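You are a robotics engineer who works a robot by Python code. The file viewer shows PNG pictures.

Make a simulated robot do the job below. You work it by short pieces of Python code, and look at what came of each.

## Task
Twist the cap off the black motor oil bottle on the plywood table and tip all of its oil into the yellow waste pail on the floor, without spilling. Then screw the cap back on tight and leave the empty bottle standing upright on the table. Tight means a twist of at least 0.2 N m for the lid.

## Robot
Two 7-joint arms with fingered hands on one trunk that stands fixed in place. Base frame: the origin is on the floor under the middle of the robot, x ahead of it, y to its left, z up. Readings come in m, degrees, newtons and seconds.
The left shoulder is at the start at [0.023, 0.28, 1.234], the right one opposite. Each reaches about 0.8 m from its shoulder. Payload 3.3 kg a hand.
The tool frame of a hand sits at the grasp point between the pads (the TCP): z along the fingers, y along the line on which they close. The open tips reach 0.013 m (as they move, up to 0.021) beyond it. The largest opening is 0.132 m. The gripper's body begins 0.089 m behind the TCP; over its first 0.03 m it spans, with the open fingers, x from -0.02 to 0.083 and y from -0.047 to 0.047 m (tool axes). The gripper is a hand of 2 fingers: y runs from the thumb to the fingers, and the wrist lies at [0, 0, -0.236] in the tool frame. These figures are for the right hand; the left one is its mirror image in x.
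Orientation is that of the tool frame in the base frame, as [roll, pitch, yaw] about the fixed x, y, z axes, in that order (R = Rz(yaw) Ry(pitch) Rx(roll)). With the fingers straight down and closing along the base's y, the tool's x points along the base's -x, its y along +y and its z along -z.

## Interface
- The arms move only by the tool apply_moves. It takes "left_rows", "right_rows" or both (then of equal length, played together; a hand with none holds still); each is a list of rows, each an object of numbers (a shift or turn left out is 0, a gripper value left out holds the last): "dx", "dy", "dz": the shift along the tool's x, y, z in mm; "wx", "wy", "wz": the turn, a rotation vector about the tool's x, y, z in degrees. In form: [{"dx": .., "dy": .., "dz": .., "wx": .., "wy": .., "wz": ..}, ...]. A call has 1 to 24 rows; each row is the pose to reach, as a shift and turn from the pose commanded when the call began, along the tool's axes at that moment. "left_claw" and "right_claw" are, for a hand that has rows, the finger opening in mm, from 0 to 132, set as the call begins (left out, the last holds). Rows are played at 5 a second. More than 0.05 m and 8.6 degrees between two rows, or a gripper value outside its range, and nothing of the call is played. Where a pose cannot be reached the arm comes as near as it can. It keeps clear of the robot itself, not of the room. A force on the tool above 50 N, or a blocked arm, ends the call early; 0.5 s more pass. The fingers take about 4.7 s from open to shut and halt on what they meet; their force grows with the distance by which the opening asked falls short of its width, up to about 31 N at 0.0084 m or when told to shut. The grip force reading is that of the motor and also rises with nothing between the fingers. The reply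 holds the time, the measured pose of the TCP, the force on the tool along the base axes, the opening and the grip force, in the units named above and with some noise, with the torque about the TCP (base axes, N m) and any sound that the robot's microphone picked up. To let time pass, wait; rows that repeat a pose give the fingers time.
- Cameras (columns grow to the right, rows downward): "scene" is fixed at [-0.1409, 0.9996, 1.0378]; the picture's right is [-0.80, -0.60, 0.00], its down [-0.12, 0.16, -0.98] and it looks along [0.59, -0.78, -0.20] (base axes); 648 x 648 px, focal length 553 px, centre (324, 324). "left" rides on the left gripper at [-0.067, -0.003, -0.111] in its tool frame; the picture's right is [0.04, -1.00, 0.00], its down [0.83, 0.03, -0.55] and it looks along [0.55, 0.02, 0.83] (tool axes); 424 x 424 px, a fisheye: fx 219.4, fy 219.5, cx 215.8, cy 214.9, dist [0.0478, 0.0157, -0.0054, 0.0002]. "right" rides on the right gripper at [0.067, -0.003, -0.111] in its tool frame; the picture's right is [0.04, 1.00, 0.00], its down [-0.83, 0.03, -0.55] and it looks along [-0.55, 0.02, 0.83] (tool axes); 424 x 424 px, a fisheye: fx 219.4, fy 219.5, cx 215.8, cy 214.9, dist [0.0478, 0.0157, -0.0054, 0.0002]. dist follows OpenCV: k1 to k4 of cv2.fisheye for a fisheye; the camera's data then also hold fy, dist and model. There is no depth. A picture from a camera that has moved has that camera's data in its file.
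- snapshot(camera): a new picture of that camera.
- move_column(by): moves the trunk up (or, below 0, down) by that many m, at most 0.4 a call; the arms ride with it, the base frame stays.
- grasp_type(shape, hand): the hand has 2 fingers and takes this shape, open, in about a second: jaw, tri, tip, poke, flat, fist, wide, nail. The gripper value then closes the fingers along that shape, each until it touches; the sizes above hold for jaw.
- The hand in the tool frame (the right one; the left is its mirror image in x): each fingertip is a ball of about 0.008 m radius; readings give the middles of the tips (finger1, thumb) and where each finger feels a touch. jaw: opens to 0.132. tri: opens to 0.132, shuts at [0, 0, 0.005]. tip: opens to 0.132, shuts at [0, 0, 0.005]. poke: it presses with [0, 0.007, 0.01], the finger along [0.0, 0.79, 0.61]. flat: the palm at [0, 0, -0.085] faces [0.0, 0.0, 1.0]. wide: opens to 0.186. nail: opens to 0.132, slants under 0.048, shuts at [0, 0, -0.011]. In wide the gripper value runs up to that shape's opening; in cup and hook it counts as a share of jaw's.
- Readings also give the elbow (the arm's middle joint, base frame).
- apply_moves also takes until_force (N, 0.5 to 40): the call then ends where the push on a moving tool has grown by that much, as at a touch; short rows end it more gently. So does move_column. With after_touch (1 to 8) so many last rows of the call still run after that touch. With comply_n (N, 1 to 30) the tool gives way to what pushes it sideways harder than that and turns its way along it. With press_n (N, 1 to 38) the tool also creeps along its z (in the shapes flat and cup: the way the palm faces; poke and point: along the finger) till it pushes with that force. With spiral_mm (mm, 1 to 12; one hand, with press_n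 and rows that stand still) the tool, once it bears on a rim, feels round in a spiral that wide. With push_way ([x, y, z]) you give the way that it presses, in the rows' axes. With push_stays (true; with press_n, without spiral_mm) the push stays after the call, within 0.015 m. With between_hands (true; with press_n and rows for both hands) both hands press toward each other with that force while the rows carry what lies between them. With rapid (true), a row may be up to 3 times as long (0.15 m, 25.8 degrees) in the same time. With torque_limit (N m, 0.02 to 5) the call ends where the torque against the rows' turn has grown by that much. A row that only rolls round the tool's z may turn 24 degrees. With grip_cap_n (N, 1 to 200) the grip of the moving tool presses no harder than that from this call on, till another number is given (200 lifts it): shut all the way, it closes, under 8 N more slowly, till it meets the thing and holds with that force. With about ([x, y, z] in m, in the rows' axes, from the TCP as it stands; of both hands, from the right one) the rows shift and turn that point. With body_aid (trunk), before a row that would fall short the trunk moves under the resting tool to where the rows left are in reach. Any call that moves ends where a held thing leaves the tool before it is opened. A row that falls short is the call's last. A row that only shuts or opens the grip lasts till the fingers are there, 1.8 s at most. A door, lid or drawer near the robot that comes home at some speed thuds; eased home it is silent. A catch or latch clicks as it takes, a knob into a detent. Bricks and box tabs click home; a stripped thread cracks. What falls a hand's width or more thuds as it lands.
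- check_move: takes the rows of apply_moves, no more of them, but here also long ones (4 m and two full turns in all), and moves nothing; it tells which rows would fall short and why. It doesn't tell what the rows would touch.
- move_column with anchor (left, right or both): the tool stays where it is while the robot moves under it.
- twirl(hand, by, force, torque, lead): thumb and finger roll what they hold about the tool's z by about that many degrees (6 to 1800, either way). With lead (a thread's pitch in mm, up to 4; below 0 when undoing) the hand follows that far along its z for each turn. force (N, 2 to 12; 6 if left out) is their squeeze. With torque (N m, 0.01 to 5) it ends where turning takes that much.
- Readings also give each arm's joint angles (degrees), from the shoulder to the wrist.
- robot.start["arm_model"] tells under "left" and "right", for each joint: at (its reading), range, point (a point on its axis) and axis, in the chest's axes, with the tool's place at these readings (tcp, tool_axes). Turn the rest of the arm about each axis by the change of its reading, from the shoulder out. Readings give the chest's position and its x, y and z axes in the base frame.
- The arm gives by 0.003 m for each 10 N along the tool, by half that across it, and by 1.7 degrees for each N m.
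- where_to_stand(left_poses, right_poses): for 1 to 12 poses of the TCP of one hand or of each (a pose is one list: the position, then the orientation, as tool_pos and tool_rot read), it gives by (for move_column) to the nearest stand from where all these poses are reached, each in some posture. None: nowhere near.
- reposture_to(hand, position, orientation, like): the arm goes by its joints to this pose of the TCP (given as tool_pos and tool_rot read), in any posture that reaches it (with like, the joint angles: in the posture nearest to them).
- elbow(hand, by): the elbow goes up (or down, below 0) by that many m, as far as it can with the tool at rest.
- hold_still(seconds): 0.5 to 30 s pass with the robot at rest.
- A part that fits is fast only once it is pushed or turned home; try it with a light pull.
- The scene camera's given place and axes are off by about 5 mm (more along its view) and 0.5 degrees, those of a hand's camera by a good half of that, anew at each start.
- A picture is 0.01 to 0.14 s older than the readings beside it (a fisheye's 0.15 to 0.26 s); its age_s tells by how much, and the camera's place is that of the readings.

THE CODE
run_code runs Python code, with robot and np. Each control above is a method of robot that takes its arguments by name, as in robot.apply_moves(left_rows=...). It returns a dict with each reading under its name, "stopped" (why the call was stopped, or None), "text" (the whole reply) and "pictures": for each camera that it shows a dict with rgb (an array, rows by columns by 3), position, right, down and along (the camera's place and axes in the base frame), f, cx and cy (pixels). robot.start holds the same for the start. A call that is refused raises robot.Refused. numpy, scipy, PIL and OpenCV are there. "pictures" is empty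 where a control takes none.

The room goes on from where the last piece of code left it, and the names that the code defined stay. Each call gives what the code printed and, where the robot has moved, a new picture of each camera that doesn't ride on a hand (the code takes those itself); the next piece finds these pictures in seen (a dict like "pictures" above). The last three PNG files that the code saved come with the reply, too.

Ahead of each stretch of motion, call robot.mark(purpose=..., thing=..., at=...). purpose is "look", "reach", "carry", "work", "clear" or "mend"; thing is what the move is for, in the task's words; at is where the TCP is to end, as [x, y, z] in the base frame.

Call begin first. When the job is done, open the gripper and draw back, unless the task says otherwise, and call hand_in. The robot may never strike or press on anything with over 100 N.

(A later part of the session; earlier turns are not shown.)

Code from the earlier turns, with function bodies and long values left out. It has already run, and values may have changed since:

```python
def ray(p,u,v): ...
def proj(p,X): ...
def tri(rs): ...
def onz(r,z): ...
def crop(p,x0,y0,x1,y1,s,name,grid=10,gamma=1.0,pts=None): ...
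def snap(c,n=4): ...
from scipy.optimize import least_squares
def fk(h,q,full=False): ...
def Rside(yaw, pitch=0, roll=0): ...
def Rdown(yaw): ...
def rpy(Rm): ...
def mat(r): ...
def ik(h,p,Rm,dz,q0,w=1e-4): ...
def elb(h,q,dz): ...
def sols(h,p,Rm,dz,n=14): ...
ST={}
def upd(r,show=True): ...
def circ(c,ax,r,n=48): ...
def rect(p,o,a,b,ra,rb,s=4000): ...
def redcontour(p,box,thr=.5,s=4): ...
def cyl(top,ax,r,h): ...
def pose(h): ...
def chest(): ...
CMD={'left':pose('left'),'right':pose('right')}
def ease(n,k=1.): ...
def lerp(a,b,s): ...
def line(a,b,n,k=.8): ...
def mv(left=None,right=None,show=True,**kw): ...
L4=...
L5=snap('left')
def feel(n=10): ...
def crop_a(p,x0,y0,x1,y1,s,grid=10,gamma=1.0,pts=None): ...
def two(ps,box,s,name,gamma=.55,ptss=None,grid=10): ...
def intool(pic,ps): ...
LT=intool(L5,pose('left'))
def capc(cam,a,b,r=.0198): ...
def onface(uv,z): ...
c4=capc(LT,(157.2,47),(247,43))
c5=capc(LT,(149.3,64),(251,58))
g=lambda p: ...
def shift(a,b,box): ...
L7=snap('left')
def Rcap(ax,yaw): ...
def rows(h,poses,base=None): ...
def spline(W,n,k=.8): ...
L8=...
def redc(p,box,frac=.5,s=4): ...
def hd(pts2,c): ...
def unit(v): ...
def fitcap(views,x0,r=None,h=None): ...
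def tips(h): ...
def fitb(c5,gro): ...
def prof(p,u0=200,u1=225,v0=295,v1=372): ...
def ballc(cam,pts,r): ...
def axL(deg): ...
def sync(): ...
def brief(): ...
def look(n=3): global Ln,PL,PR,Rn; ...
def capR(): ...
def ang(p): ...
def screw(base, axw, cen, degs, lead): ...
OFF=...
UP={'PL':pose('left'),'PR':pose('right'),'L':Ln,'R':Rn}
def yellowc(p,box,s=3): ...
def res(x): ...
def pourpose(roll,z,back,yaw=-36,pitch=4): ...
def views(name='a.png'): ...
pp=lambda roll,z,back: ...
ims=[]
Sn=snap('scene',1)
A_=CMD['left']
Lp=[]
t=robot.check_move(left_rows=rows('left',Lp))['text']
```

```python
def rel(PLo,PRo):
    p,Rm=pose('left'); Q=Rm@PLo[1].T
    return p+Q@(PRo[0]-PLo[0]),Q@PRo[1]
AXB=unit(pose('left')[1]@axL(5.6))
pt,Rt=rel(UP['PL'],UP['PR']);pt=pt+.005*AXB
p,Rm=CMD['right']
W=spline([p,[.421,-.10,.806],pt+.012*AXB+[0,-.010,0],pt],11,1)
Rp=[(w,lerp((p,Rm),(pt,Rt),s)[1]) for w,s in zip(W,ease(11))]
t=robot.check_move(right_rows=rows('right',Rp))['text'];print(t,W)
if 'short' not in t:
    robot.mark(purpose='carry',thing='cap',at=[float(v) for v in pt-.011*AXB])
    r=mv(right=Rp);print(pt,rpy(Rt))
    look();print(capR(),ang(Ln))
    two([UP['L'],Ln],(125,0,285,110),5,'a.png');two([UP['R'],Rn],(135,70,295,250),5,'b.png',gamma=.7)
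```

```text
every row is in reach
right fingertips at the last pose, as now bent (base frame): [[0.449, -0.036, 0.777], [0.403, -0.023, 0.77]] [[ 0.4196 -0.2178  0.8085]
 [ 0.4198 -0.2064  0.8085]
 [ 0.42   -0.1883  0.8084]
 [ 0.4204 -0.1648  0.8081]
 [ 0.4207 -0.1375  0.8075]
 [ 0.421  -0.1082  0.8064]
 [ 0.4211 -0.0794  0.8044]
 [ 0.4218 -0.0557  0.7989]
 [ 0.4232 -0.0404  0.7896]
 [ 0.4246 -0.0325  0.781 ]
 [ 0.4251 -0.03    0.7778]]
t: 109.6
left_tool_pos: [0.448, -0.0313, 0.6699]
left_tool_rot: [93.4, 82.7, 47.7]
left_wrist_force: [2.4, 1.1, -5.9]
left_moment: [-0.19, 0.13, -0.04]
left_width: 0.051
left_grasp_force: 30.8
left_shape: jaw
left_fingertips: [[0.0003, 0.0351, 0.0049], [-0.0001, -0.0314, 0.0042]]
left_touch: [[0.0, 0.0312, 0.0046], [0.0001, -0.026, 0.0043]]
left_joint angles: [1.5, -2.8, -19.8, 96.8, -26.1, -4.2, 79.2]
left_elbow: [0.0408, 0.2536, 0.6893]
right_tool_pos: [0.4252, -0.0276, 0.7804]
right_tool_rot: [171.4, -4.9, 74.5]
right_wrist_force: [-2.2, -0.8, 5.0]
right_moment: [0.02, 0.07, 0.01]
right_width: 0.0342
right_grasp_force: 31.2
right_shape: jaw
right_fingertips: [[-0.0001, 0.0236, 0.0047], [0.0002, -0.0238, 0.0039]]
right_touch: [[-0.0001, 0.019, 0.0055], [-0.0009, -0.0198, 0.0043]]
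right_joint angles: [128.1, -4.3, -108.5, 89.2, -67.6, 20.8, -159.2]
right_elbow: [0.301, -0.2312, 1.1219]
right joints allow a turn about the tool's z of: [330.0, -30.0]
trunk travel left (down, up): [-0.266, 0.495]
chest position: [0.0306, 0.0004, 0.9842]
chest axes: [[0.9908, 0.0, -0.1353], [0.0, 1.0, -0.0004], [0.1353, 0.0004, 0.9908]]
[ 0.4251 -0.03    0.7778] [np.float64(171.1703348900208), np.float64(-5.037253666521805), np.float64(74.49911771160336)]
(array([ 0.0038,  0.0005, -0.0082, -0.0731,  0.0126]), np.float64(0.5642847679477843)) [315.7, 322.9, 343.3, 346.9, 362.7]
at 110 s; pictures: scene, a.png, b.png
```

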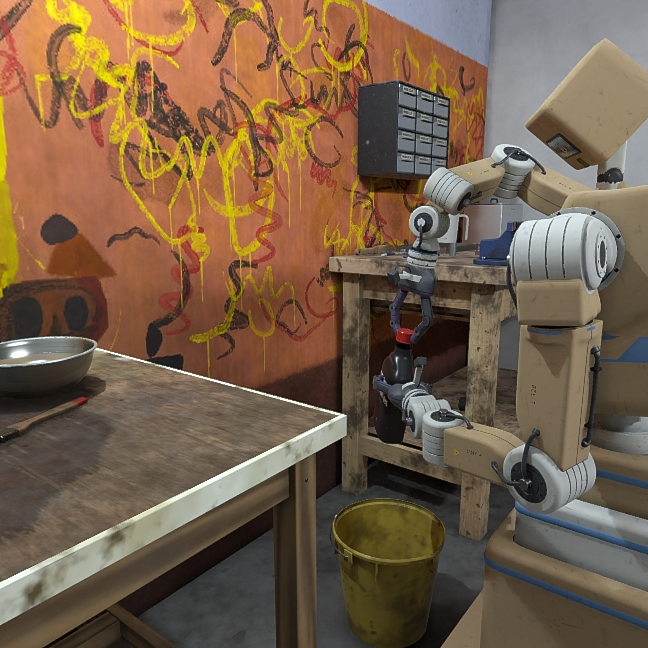

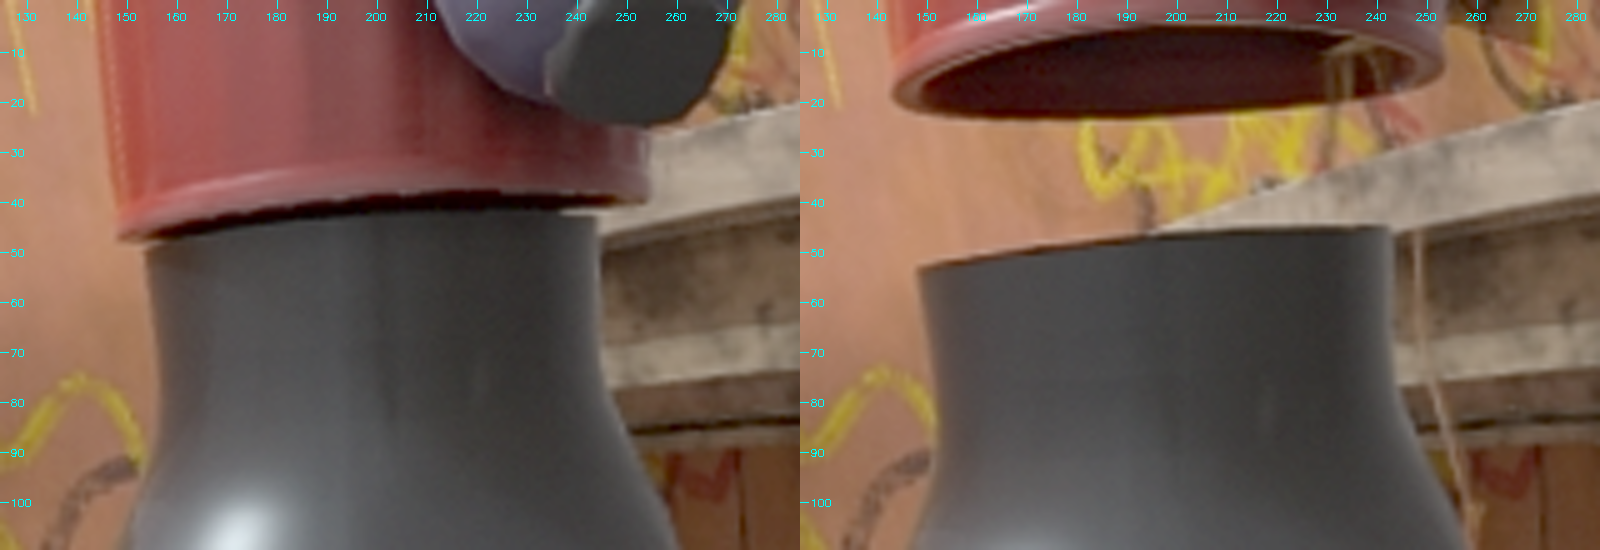

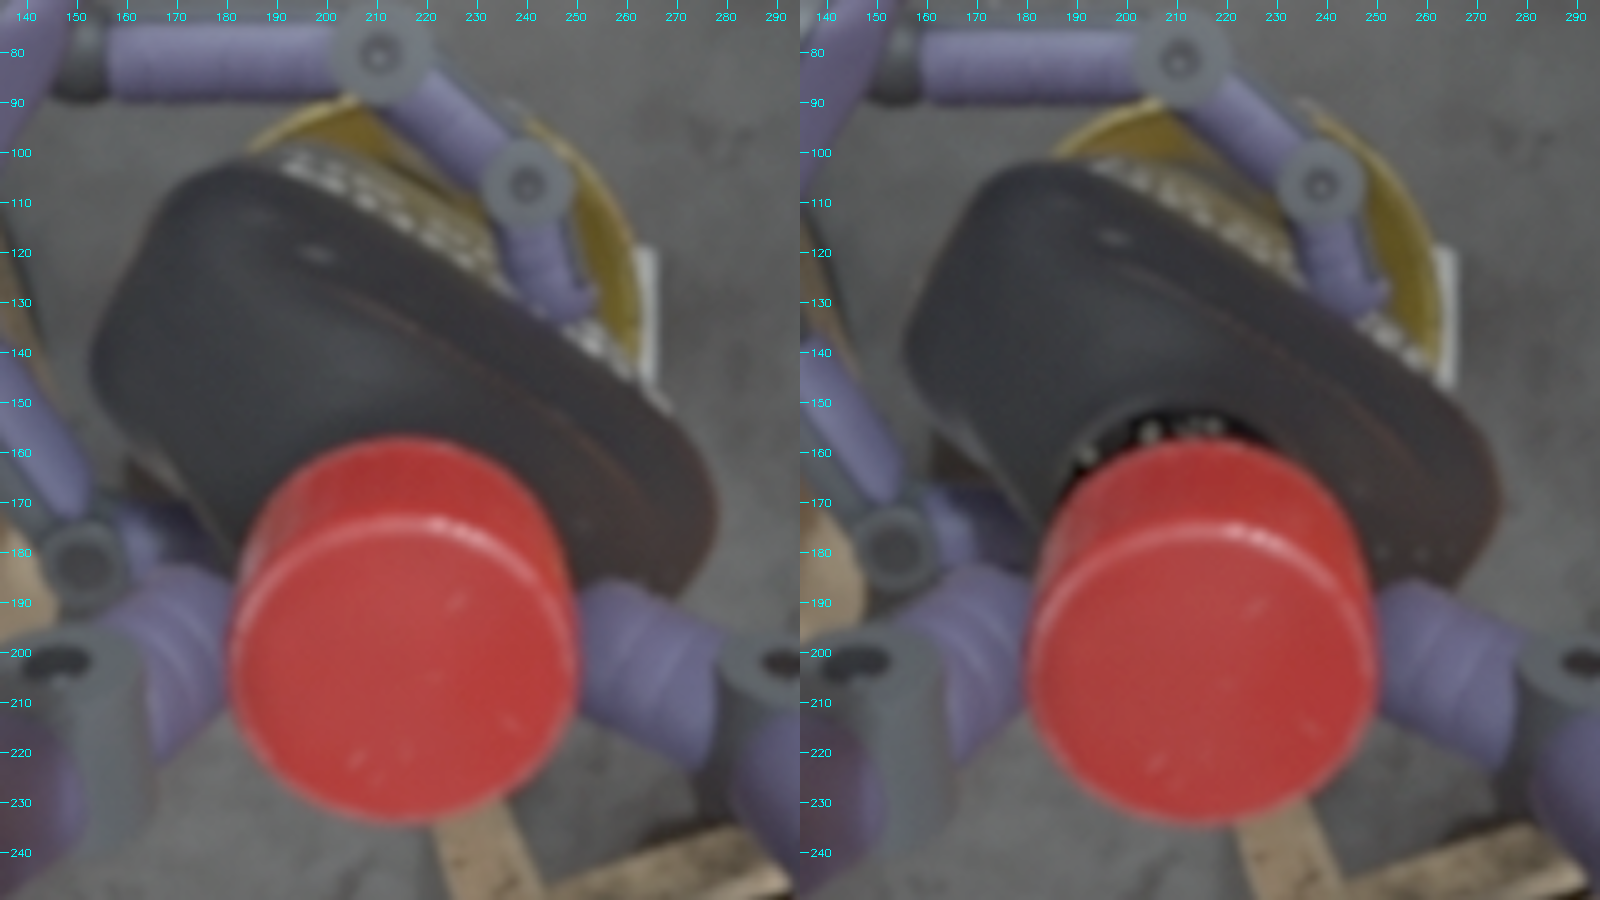

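```python
def rimfit(pts,r,x0):
    pts=np.array(pts,float)
    def res(x):
        X=proj(LT,circ(x[:3],unit([-1,x[3],x[4]]),r,720))
        return np.r_[[np.min(np.linalg.norm(X-q,axis=1)) for q in pts],(x[3:]-x0[3:])*.5]
    return least_squares(res,x0,x_scale=[.001]*3+[.02,.02],diff_step=None).x
cU=capc(LT,(148,46),(255,39));nU=capc(LT,(153.4,49.3),(244.6,42.6),.0171)
cN=capc(LT,(143,19),(254,13.5));nN=capc(LT,(148.2,53),(243.2,44.7),.0171)
print('UP',cU,nU,'now',cN,nN)
def inL(PL,PR,pt): return PL[1].T@(PR[0]+PR[1]@pt-PL[0])
rimR=np.array([0.,-.0003,.0145])
for nm,a,b in(('OFF',OFF['PL'],OFF['PR']),('UP',UP['PL'],UP['PR']),('now',PL,PR)): print(nm,inL(a,b,rimR),-a[1].T@b[1][:,2])
print('cap rim fit',rimfit([(143,19),(150,22.6),(170,23.7),(200,23.5),(230,20.7),(248,17),(254,12),(150,12.5),(170,5)],.0198,np.r_[cN,0,-.1]))
print('F in left',PL[1].T@np.array(ST['left_wrist_force']),'M',PL[1].T@np.array(ST['left_moment']))
print('F in right',PR[1].T@np.array(ST['right_wrist_force']),'M',PR[1].T@np.array(ST['right_moment']))
two([OFF['L'],Ln],(135,0,265,75),6,'a.png')
```

```text
UP [-0.0855  0.0019 -0.0211] [-0.084   0.003  -0.0204] now [-0.0955  0.0024 -0.023 ] [-0.0824  0.004  -0.0244]
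OFF [-0.0809  0.0002 -0.0152] [-0.9951 -0.0186 -0.0969]
UP [-0.0869 -0.0006 -0.0154] [-0.9953 -0.0207 -0.0948]
now [-0.0967  0.0006 -0.0183] [-0.9953 -0.0221 -0.0942]
cap rim fit [-0.0948  0.0025 -0.0232 -0.0086 -0.099 ]
F in left [6.1608 1.7179 0.9346] M [ 0.0356 -0.05   -0.2255]
F in right [-0.9268 -1.1225 -5.3255] M [ 0.0734  0.0011 -0.0036]
at 110 s; pictures: a.png
```

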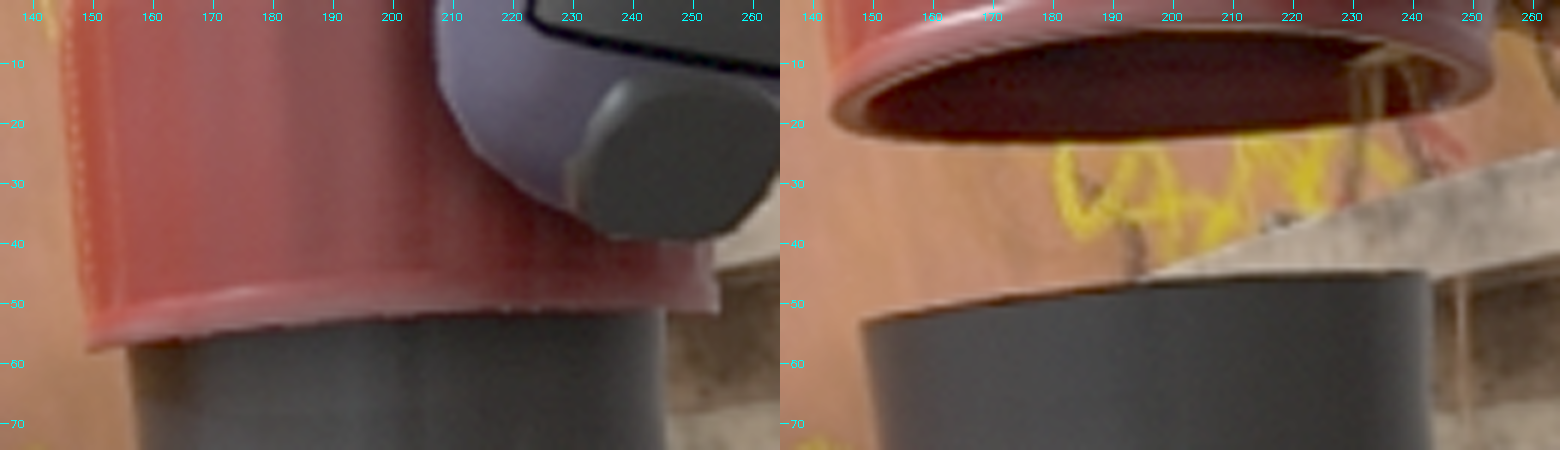

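```python
p,Rm=CMD['right']
robot.mark(purpose='mend',thing='cap',at=[float(v) for v in p+.007*AXB])
r=mv(right=[(p+AXB*d,Rm) for d in(.002,.005,.007)],show=False);brief()
La=Ln;look();print(capR(),ang(Ln));print(inL(PL,PR,rimR))
two([La,Ln],(135,0,265,75),6,'a.png');crop(Rn,135,70,295,250,5,'b.png',gamma=.7)
```

```text
left [0.4483, -0.0311, 0.672] [91.8, 82.4, 46.2] F [0.2, 0.1, 0.0] M [-0.01, 0.01, -0.01] w 0.0513 31.6 j7 78.9
right [0.425, -0.0269, 0.7848] [171.3, -5.0, 74.5] F [-0.1, 0.3, -0.4] M [0.01, 0.02, 0.0] w 0.0341 30.1 j7 -159.1
(array([ 0.002 ,  0.0007, -0.009 , -0.059 ,  0.0055]), np.float64(0.5465027245391461)) [310.6, 319.4, 340.9, 345.2, 350.0]
[-0.0991  0.0014 -0.0187]
at 111 s; pictures: scene, a.png, b.png
```

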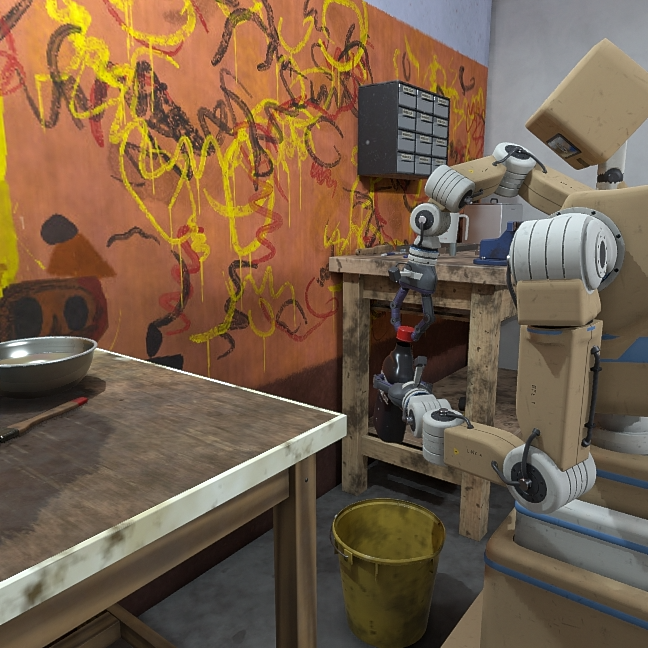

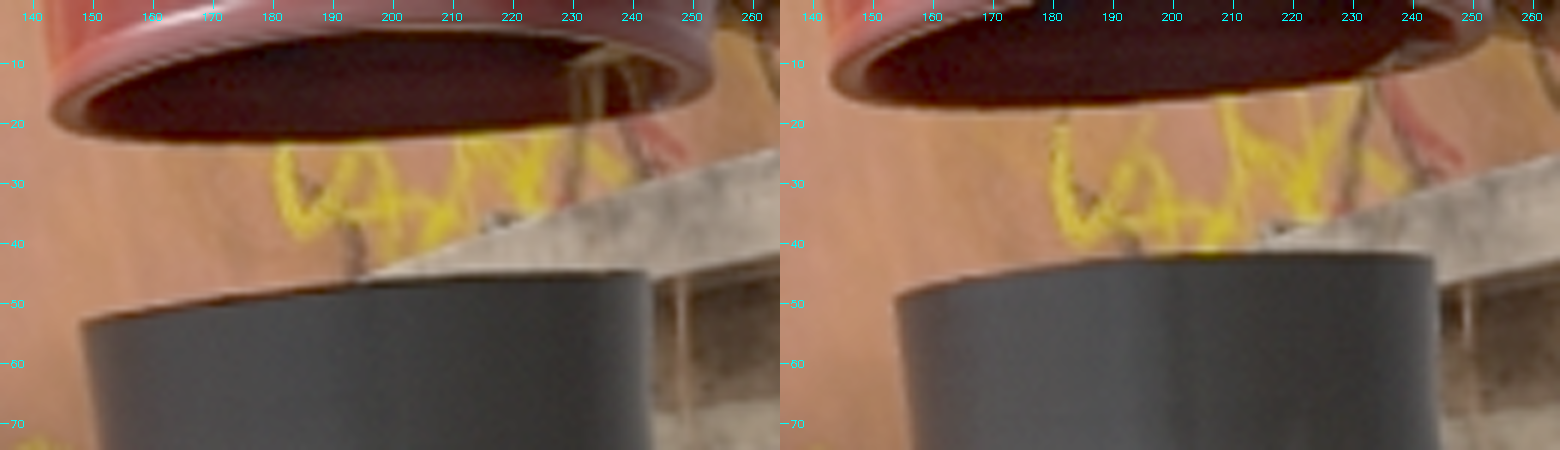

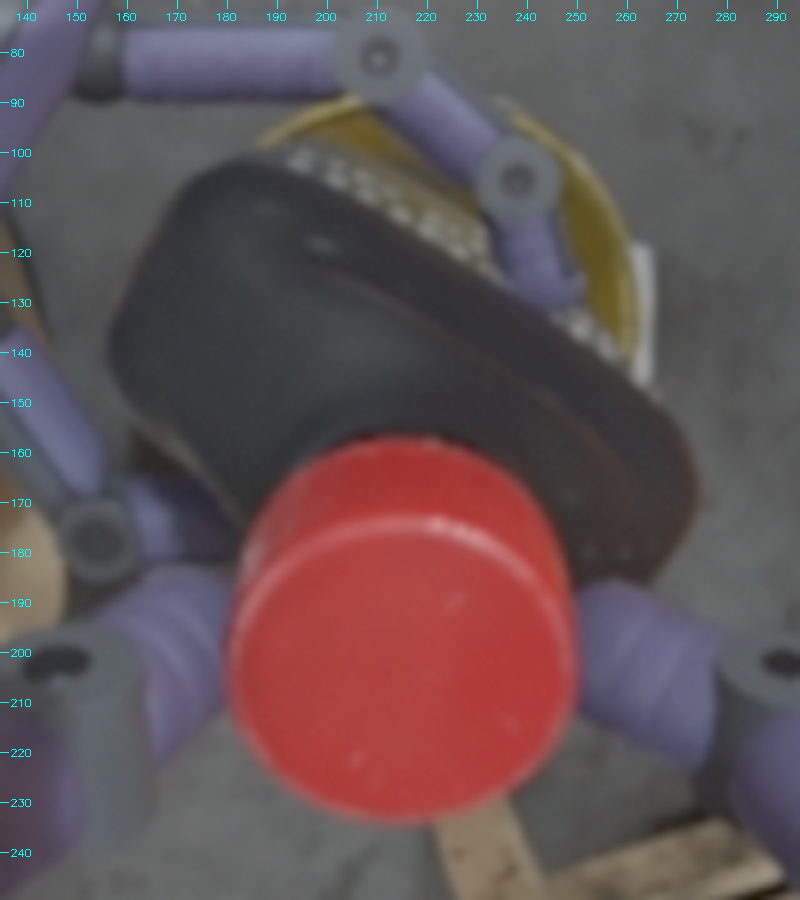

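```python
cN=capc(LT,(142.6,11.5),(253.5,2));nN=capc(LT,(153.4,49),(244.2,42.3),.0171)
cO=capc(LT,(149.2,57.5),(254,51))
a5=axL(5.5)
def off(c,n): d=c-n; return d-a5*(d@a5)
print(cN,nN,'offset',off(cN,nN),' OFF offset',off(cO,nU),cO,' UP offset',off(cU,nU))
k=inL(PL,PR,rimR)
print('kin',off(k,inL(OFF['PL'],OFF['PR'],rimR)),off(k,inL(UP['PL'],UP['PR'],rimR)))
# neck centre line from the silhouettes, to compare the states
def edges(p,v):
    a=p['rgb'][v-1:v+2].astype(float).mean((0,2)); d=np.gradient(a)
    def sub(lo,hi,sg):
        w=np.clip(sg*d[lo:hi],0,None); i=w.argmax(); s=slice(max(i-2,0),i+3); return lo+(np.arange(hi-lo)[s]*w[s]).sum()/w[s].sum()
    return round(sub(135,170,-1),2),round(sub(238,270,1),2)
for nm,p_ in(('OFF',OFF['L']),('UP',UP['L']),('now',Ln)): print(nm,[tuple(map(float,edges(p_,v))) for v in(62,70,110,130)])
```

```text
[-0.0994  0.0025 -0.0229] [-0.0842  0.0031 -0.02  ] offset [ 0.0001 -0.0006 -0.0014]  OFF offset [-0.     -0.0008  0.0002] [-0.081   0.0022 -0.02  ]  UP offset [ 0.     -0.001  -0.0005]
kin [ 0.0002  0.0012 -0.0017] [ 0.0002  0.0021 -0.0021]
OFF [(156.23, 242.85), (157.36, 244.72), (147.78, 258.34), (168.09, 260.17)]
UP [(155.18, 242.51), (156.13, 243.81), (147.37, 257.7), (168.07, 259.27)]
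now [(155.36, 242.23), (156.38, 243.65), (147.36, 258.38), (168.06, 262.58)]
at 111 s; pictures: none, as the robot has not moved
```

```python
p,Rm=CMD['right'];AXB=unit(PL[1]@axL(5.5));lat=PL[1]@np.array([-.00015,.0001,.0015])
robot.mark(purpose='carry',thing='cap',at=[float(v) for v in p+lat-.019*AXB])
r=mv(right=[(p+lat-AXB*d,Rm) for d in(0,.0005,.0015,.003,.0045,.006,.008,.010,.012,.014,.016,.0175,.0185,.0195)],until_force=3)
look();print(capR(),ang(Ln));print(inL(PL,PR,rimR))
two([OFF['L'],Ln],(135,0,265,90),6,'a.png');two([OFF['R'],Rn],(135,70,295,250),5,'b.png',gamma=.7)
```

```text
t: 113.4
left_tool_pos: [0.4475, -0.0311, 0.6717]
left_tool_rot: [91.6, 82.4, 46.1]
left_wrist_force: [1.2, 0.8, -1.3]
left_moment: [0.03, -0.03, 0.01]
left_width: 0.0513
left_grasp_force: 31.0
left_shape: jaw
left_fingertips: [[-0.0005, 0.0351, 0.0038], [-0.0001, -0.0314, 0.0042]]
left_touch: [[-0.0005, 0.0306, 0.003], [-0.0002, -0.0253, 0.0041]]
left_joint angles: [1.5, -3.0, -19.9, 96.7, -26.0, -4.0, 78.8]
left_elbow: [0.0445, 0.2569, 0.6926]
right_tool_pos: [0.4255, -0.0304, 0.783]
right_tool_rot: [171.3, -5.0, 74.5]
right_wrist_force: [-0.4, -1.1, 1.8]
right_moment: [0.01, 0.03, 0.0]
right_width: 0.0341
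right_grasp_force: 30.8
right_shape: jaw
right_fingertips: [[-0.0001, 0.0236, 0.0047], [0.0002, -0.0238, 0.0039]]
right_touch: [[0.0009, 0.0188, 0.0049], [0.0001, -0.0205, 0.0036]]
right_joint angles: [128.4, -3.4, -108.3, 90.2, -67.7, 20.7, -159.1]
right_elbow: [0.2992, -0.2355, 1.1223]
right joints allow a turn about the tool's z of: [330.0, -30.0]
trunk travel left (down, up): [-0.266, 0.495]
chest position: [0.0306, 0.0003, 0.9842]
chest axes: [[0.9908, 0.0, -0.1353], [0.0, 1.0, -0.0003], [0.1353, 0.0003, 0.9908]]
stopped in row 8 (right hand): the force on the tool changed by as much as was asked; the commanded pose now lies on the row's line, as far along as the tool got
STOPPED stopped in row 8 (right hand): the force on the tool changed by as much as was asked; the commanded pose now lies on the row's line, as far along as the tool got
(array([ 0.0025,  0.0003, -0.0088, -0.0761,  0.0086]), np.float64(0.5752396382335819)) [311.7, 320.2, 345.1, 349.1, 368.8]
[-0.0978 -0.0002 -0.0153]
at 114 s; pictures: scene, a.png, b.png
```

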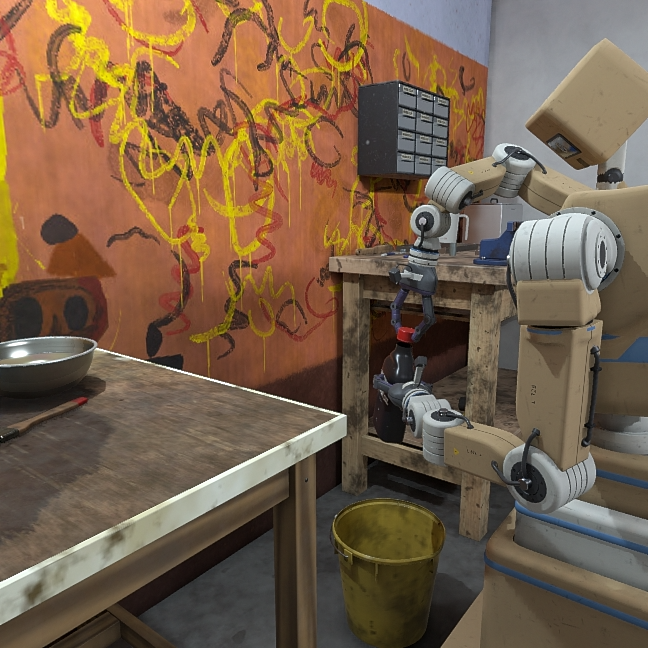

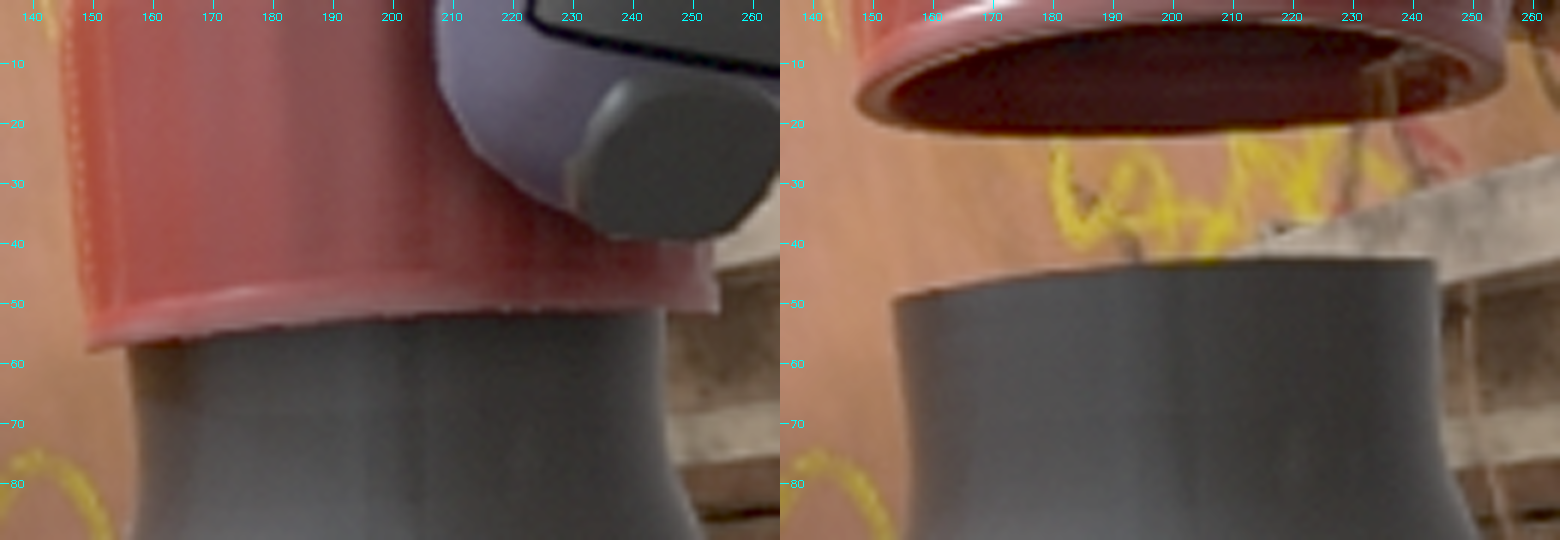

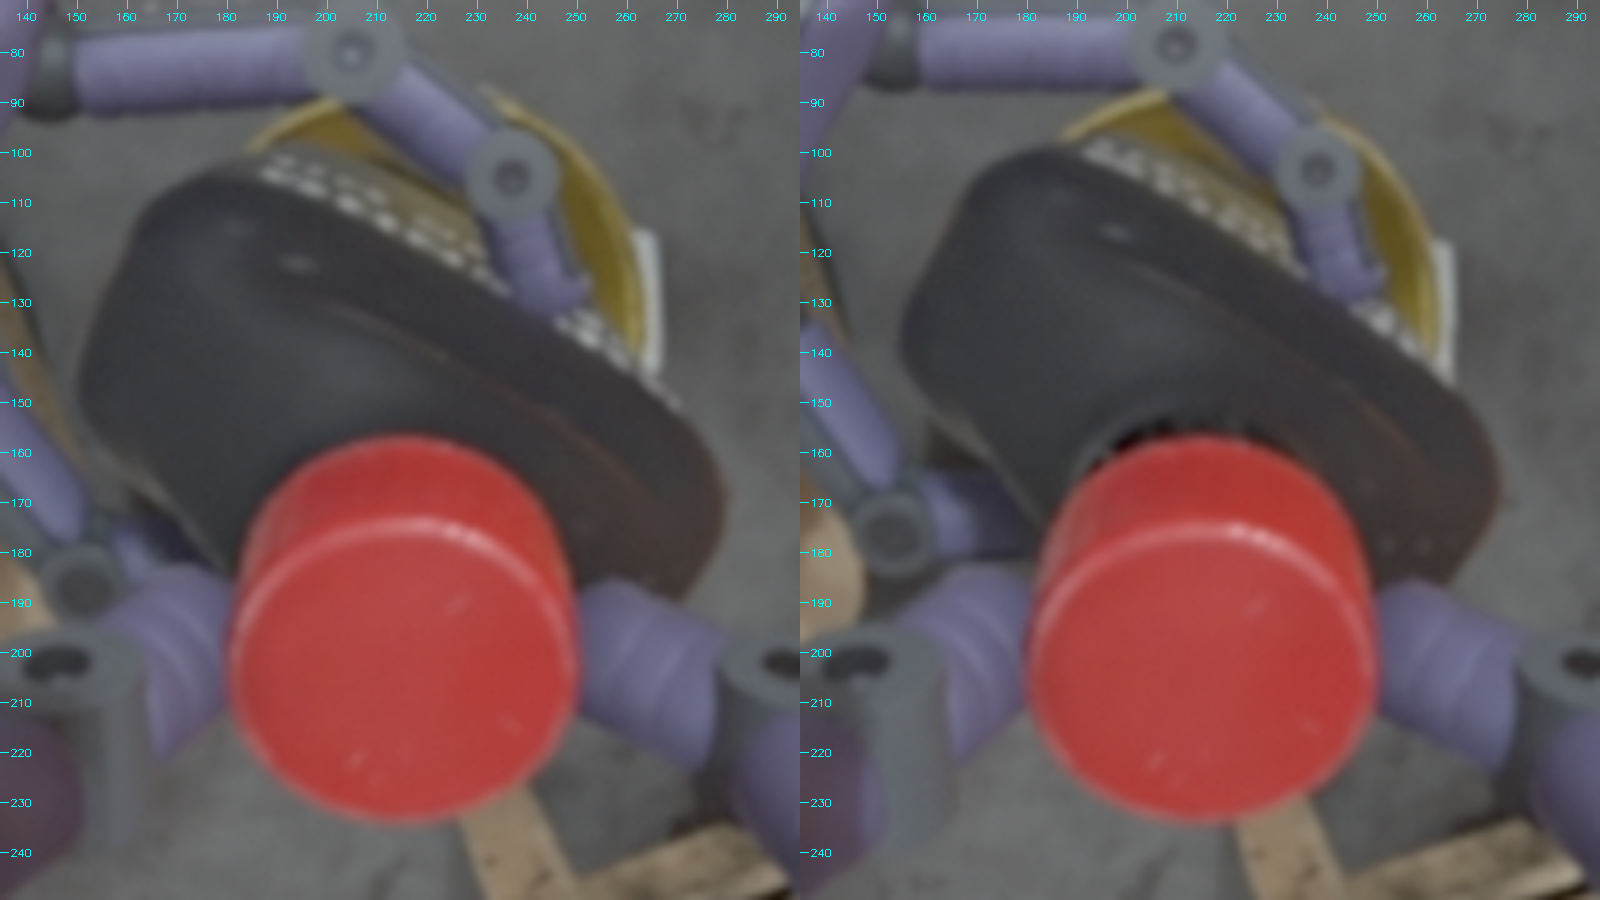

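```python
from scipy.ndimage import map_coordinates,gaussian_filter
from scipy.optimize import minimize
def samp(im,uv): return np.stack([map_coordinates(im[...,c],[uv[:,1],uv[:,0]],order=1,mode='nearest') for c in range(3)],1)
def ring(c,ax,r,th):
    ax=unit(ax); e1=unit(np.cross(ax,[0,0,1.])); e2=np.cross(e1,ax)  # e1 ~ +y, e2 ~ +z (far)
    return c+r*(np.outer(np.sin(th),e1)+np.outer(np.cos(th),e2))
def snapedge(im,uv,nrm,w=2.5):
    ts=np.arange(-w,w+.01,.25); out=[]
    for q,n in zip(uv,nrm):
        pr=samp(im,q+np.outer(ts+.6,n))-samp(im,q+np.outer(ts-.6,n)); m=np.linalg.norm(pr,axis=1); i=m.argmax()
        ww=np.clip(m-.7*m[i],0,None)*(abs(ts-ts[i])<1.3); out.append(q+n*(ww@ts)/ww.sum())
    return np.array(out)
def nrms(uv):
    t=np.gradient(uv,axis=0);t/=np.linalg.norm(t,axis=1)[:,None];return np.c_[t[:,1],-t[:,0]]
def sides(c,ax,r,hs):
    out=[]
    for sg in(1,-1):
        P_=c+np.outer(hs,ax); d=LT['position']-c; d=d-ax*(d@ax); D=np.linalg.norm(d); d/=D; e=np.cross(ax,d)
        out.append(P_+r*(d*r/D+sg*e*np.sqrt(1-(r/D)**2)))
    return out
def fitcurves(p,model,x0,it=3,w=2.5,prior=None):
    im=p['rgb'].astype(float); x=np.array(x0,float)
    for k in range(it):
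        cur=[proj(LT,X) for X in model(x)]; N=[nrms(u_) for u_ in cur]; E=[snapedge(im,u_,n,w if k==0 else 1.5) for u_,n in zip(cur,N)]
        ok=np.concatenate([u_[:,1]>2 for u_ in cur])
        def res(y):
            r_=np.concatenate([((proj(LT,X)-e)*n).sum(1) for X,e,n in zip(model(y),E,N)])[ok]
            return r_ if prior is None else np.r_[r_,(y-x0)*prior]
        f=least_squares(res,x,loss='soft_l1',f_scale=.25,x_scale=.001);x=f.x
    return x,np.median(np.abs(f.fun)),np.vstack(E)
def neckm(a): return lambda x:sides(x[:3],a,.0171,-np.linspace(.001,.008,14))+[ring(x[:3],a,.0171,np.radians(np.linspace(125,235,20)))]
capm=lambda x:[ring(x[:3],[-1,x[3],x[4]],.0198,np.radians(np.linspace(-100,100,70)))]
def measure(p,c0,show='a.png'):
    n,e1,E1=fitcurves(p,neckm(a5),nU); c,e2,E2=fitcurves(p,capm,np.r_[c0,0,-.096],prior=np.array([0,0,0,1,1.]))
    print('neck',n,round(e1,2),'cap',c,round(e2,2),'offset mm',(off(c[:3],n)*1000).round(2),'height',round((c[:3]-n)@a5*1000,1))
    crop(p,135,0,265,75,10,show,gamma=.6,pts=np.vstack([E1,E2])); return off(c[:3],n)
# threaded states: cap and neck are coaxial there
for nm,p_,c0,a_ in(('L5',L5,c5,axL(5.3)),('L7',L7,c5,axL(5)),('L8',L8,capc(LT,(149.5,64),(250,58)),axL(4.7)),('L4',L4,c4,axL(0)),('OFF',OFF['L'],cO,a5)):
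    pr=np.array([1e4,0,0])
    c,e,_=fitcurves(p_,lambda x:sides(x,a_,.0198,np.linspace(.0005,.004,10)),c0,prior=pr,w=3)
    n,e2,_=fitcurves(p_,lambda x:sides(x,a_,.0171,-np.linspace(.001,.003,8)),c0,prior=pr,w=3)
    print(nm,c,n,((c-n)*1000).round(2),round(e,2),round(e2,2))
Ln=snap('left',6)
o_=measure(Ln,capc(LT,(147,16.5),(255.3,10)))
```

```text
L5 [-0.0785  0.003  -0.0174] [-0.0785  0.0031 -0.0184] [-0.   -0.09  1.08] 0.22 0.05
L7 [-0.0785  0.0031 -0.0173] [-0.0785  0.0031 -0.0181] [0.  0.  0.8] 0.23 0.06
L8 [-0.0786  0.0033 -0.0162] [-0.0786  0.0037 -0.0151] [-0.   -0.43 -1.04] 0.71 0.04
L4 [-0.0872  0.0027 -0.0025] [-0.0872  0.0029 -0.006 ] [ 0.   -0.19  3.51] 0.06 0.43
OFF [-0.081   0.0022 -0.0198] [-0.081   0.0028 -0.0191] [-0.   -0.59 -0.7 ] 0.39 0.1
neck [-0.0832  0.0031 -0.0203] 0.18 cap [-0.0959  0.0014 -0.0206 -0.0133 -0.1024] 0.08 offset mm [-0.09 -1.64  0.91] height 12.7
at 114 s; pictures: a.png
```

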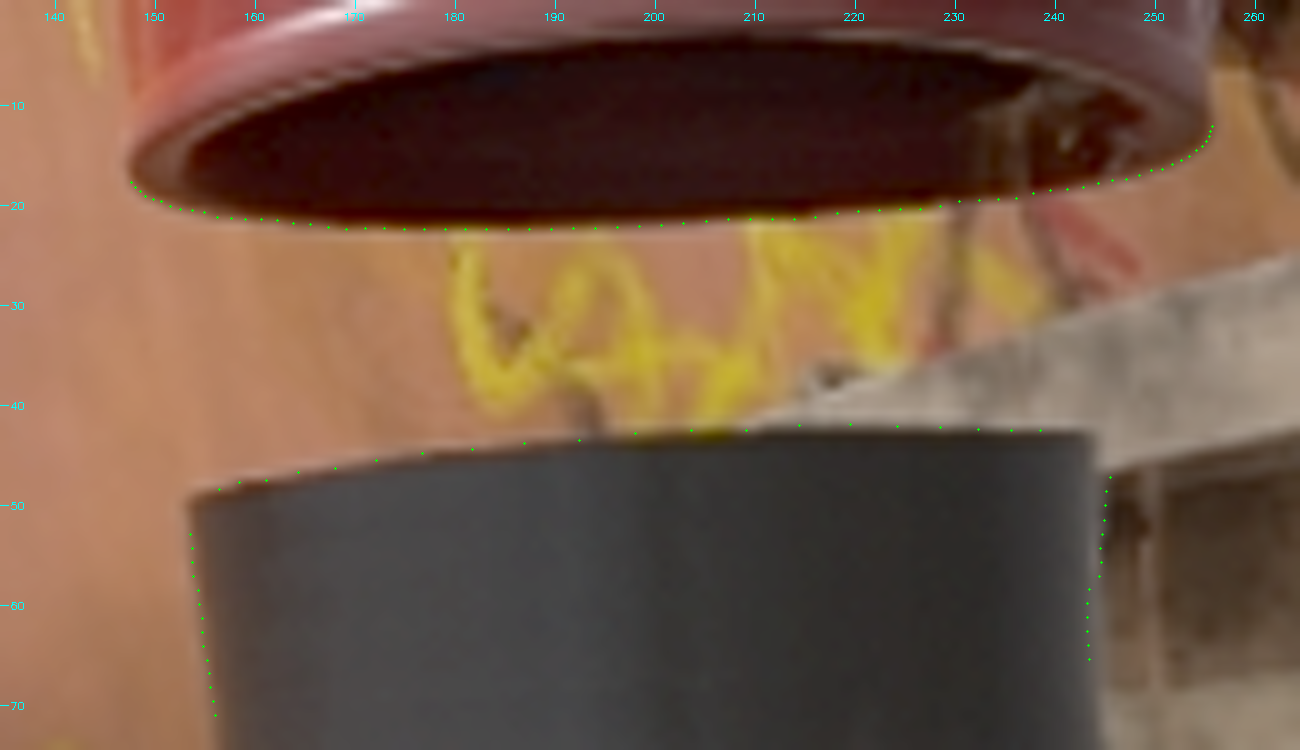

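```python
sync();p,Rm=CMD['right'];ey=PL[1][:,1]
robot.mark(purpose='carry',thing='cap',at=[float(v) for v in p+.002*ey-.017*AXB])
r=mv(right=[(p+ey*.0022*s-AXB*.0006*s,Rm) for s in(.25,.5,.75,1,1,1)],show=False);brief();print(ST['right_mean force'],ST['left_mean force'])
look(5);print(ang(Ln));print(inL(PL,PR,rimR))
o_=measure(Ln,np.array([-.0955,.0028,-.0206]))
```

```text
left [0.4475, -0.0307, 0.6705] [92.3, 82.7, 46.6] F [1.1, 0.7, -3.4] M [-0.11, 0.14, -0.04] w 0.0513 30.8 j7 79.1
right [0.4273, -0.0293, 0.7811] [171.4, -4.9, 74.5] F [-3.1, -1.7, 4.0] M [0.01, 0.05, 0.04] w 0.0342 31.4 j7 -159.6
[-2.27, -0.82, 3.81] [2.8, 1.18, -3.73]
[312.0, 320.6, 344.8, 349.0, 367.9]
[-0.0969  0.0008 -0.0146]
neck [-0.0829  0.004  -0.0207] 0.31 cap [-0.0957  0.0029 -0.0208 -0.0043 -0.106 ] 0.1 offset mm [-0.11 -1.01  1.13] height 12.8
at 116 s; pictures: scene, a.png
```

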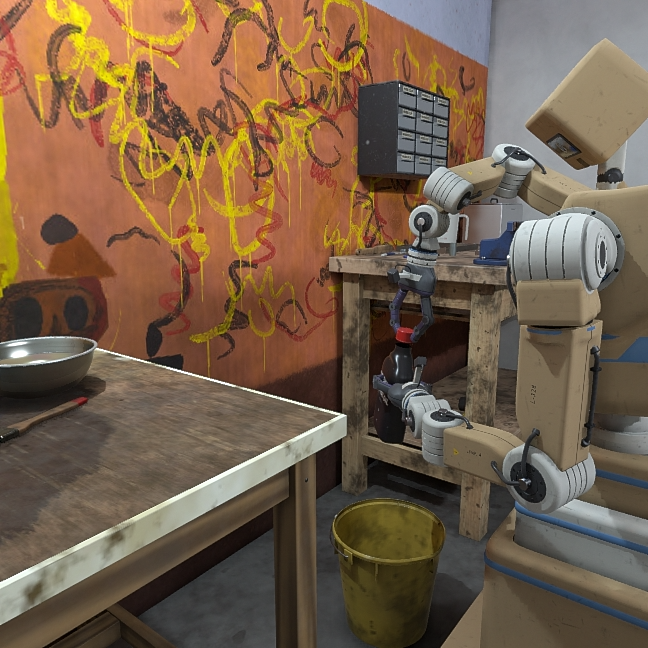

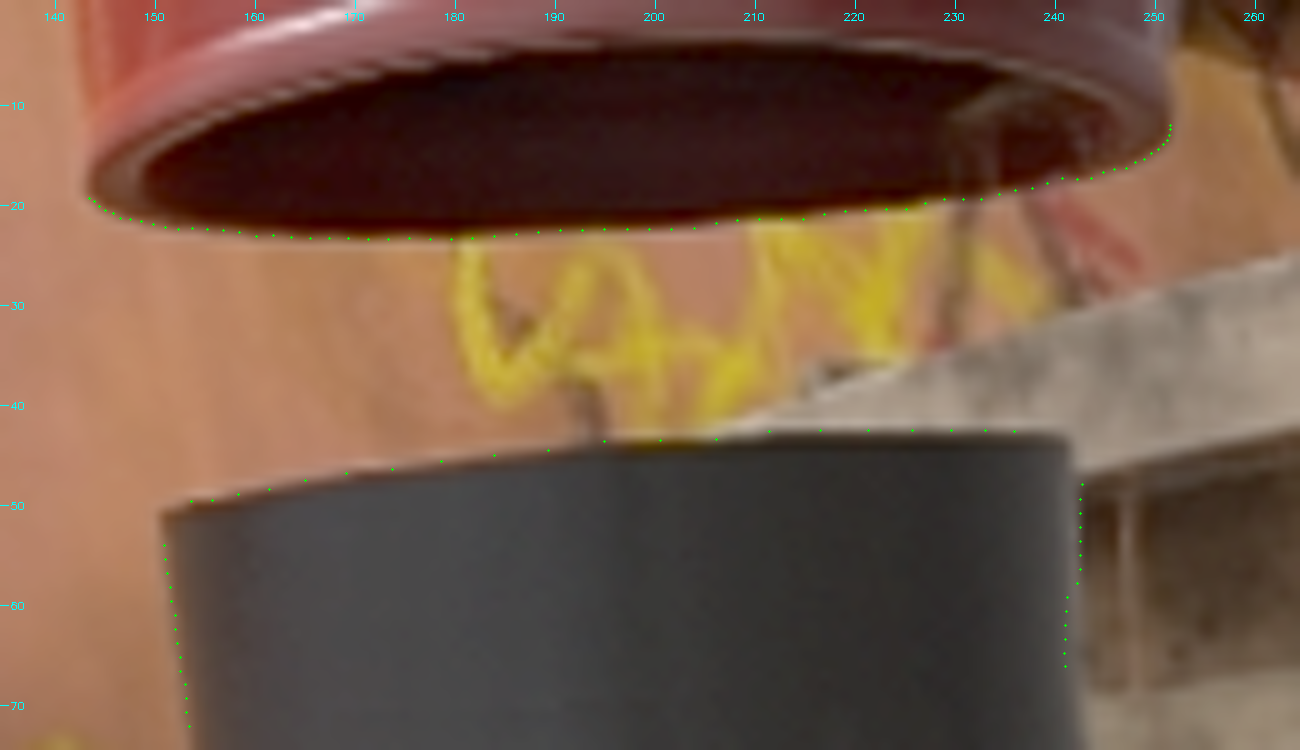

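```python
B=CMD['right'];CEN=B[0]+B[1]@np.array([0,-.0002,.004])
ps=[(q[0]+AXB*.0015*s,q[1]) for q,s in zip(screw(B,AXB,CEN,[2,4,6,8,8,8],0),(.4,.7,.9,1,1,1))]
r=mv(right=ps,show=False);brief();print(ST['right_mean force'],ST['left_mean force'])
look(5);print(ang(Ln));print(inL(PL,PR,rimR))
o_=measure(Ln,np.array([-.0955,.0032,-.0206]))
```

```text
left [0.4472, -0.031, 0.6721] [91.8, 82.4, 46.2] F [0.2, -0.4, -1.8] M [0.04, -0.02, 0.04] w 0.0514 30.9 j7 78.8
right [0.4279, -0.0295, 0.7819] [170.8, -3.8, 82.4] F [-0.8, 0.2, 2.4] M [0.04, 0.06, 0.0] w 0.034 31.2 j7 -166.9
[-0.68, 0.56, 1.75] [0.84, -0.08, -2.19]
[310.3, 319.2, 345.2, 350.0, 370.2]
[-0.096  0.002 -0.014]
neck [-0.0836  0.003  -0.0193] 0.19 cap [-0.0962  0.0033 -0.0202 -0.0066 -0.1037] 0.08 offset mm [-0.02  0.28  0.26] height 12.6
at 117 s; pictures: scene, a.png
```

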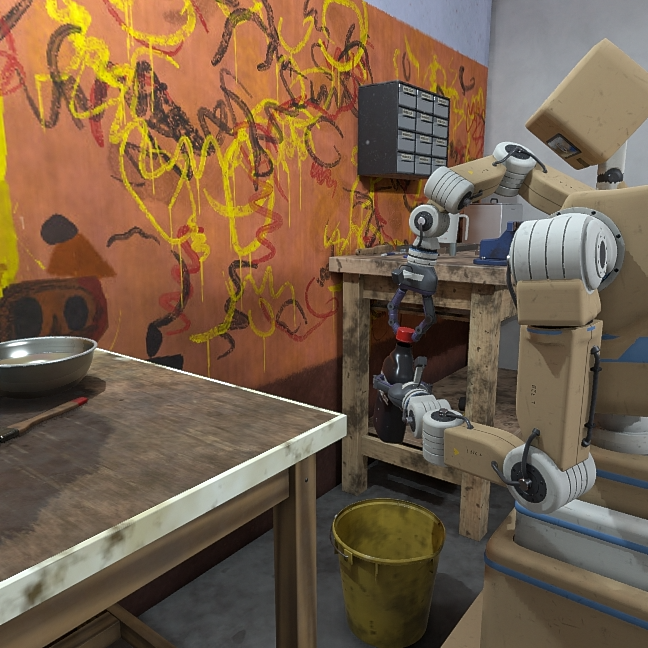

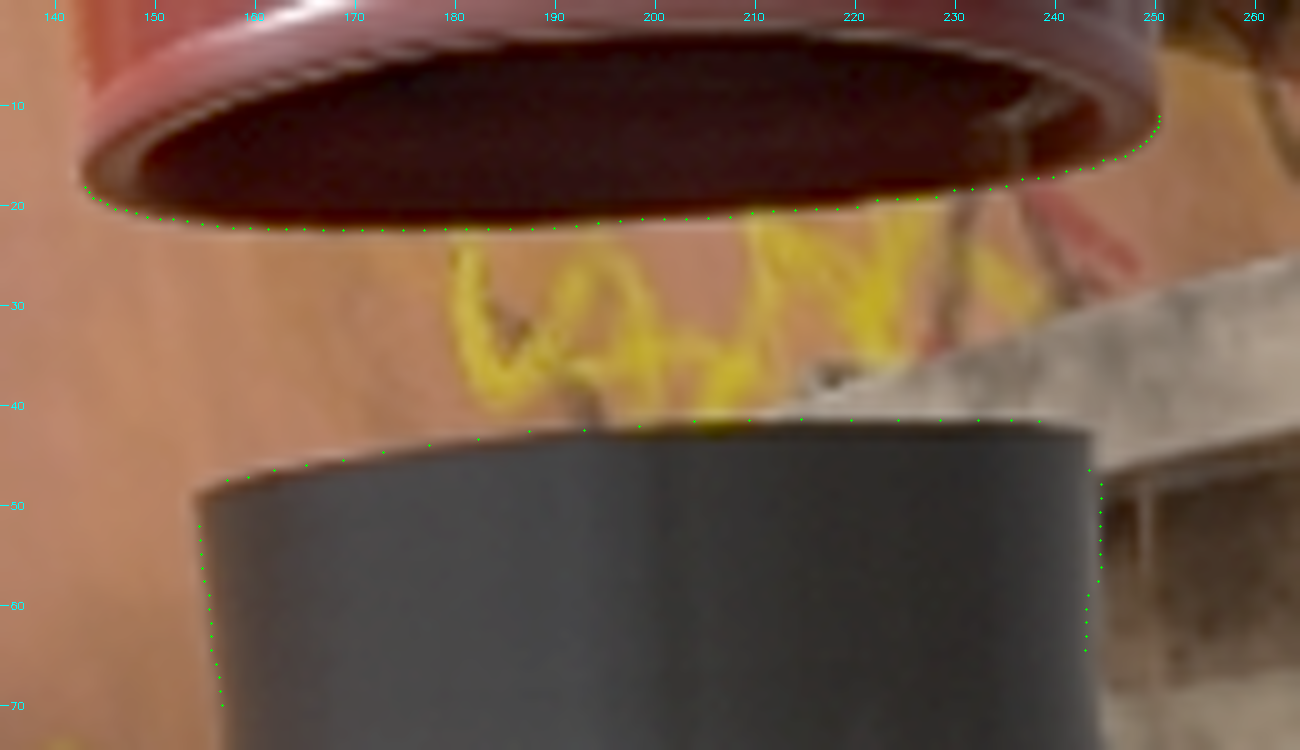

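```python
Rn=snap('right',10);Ln=snap('left',8)
def enh(p,lo=5,hi=75):
    q=dict(p);q['rgb']=np.clip((p['rgb'].astype(float)-lo)/(hi-lo)*255,0,255).astype(np.uint8);return q
n=np.array([-.0836,.003,-.0193]);c=np.array([-.0962,.0033,-.0202])
toW=lambda X:PL[0]+X@PL[1].T
th=np.linspace(0,2*np.pi,60)
pts=np.vstack([proj(Rn,toW(ring(n,a5,.0171,th))),proj(Rn,toW(ring(c,a5,.0198,th)))])
two([enh(Rn),enh(Rn)],(172,135,258,200),9,'a.png',gamma=1,ptss=[None,pts])
two([enh(UP['L'],0,130),enh(Ln,0,130)],(140,0,265,140),6,'b.png',gamma=.8)
```

```text
at 117 s; pictures: a.png, b.png
```

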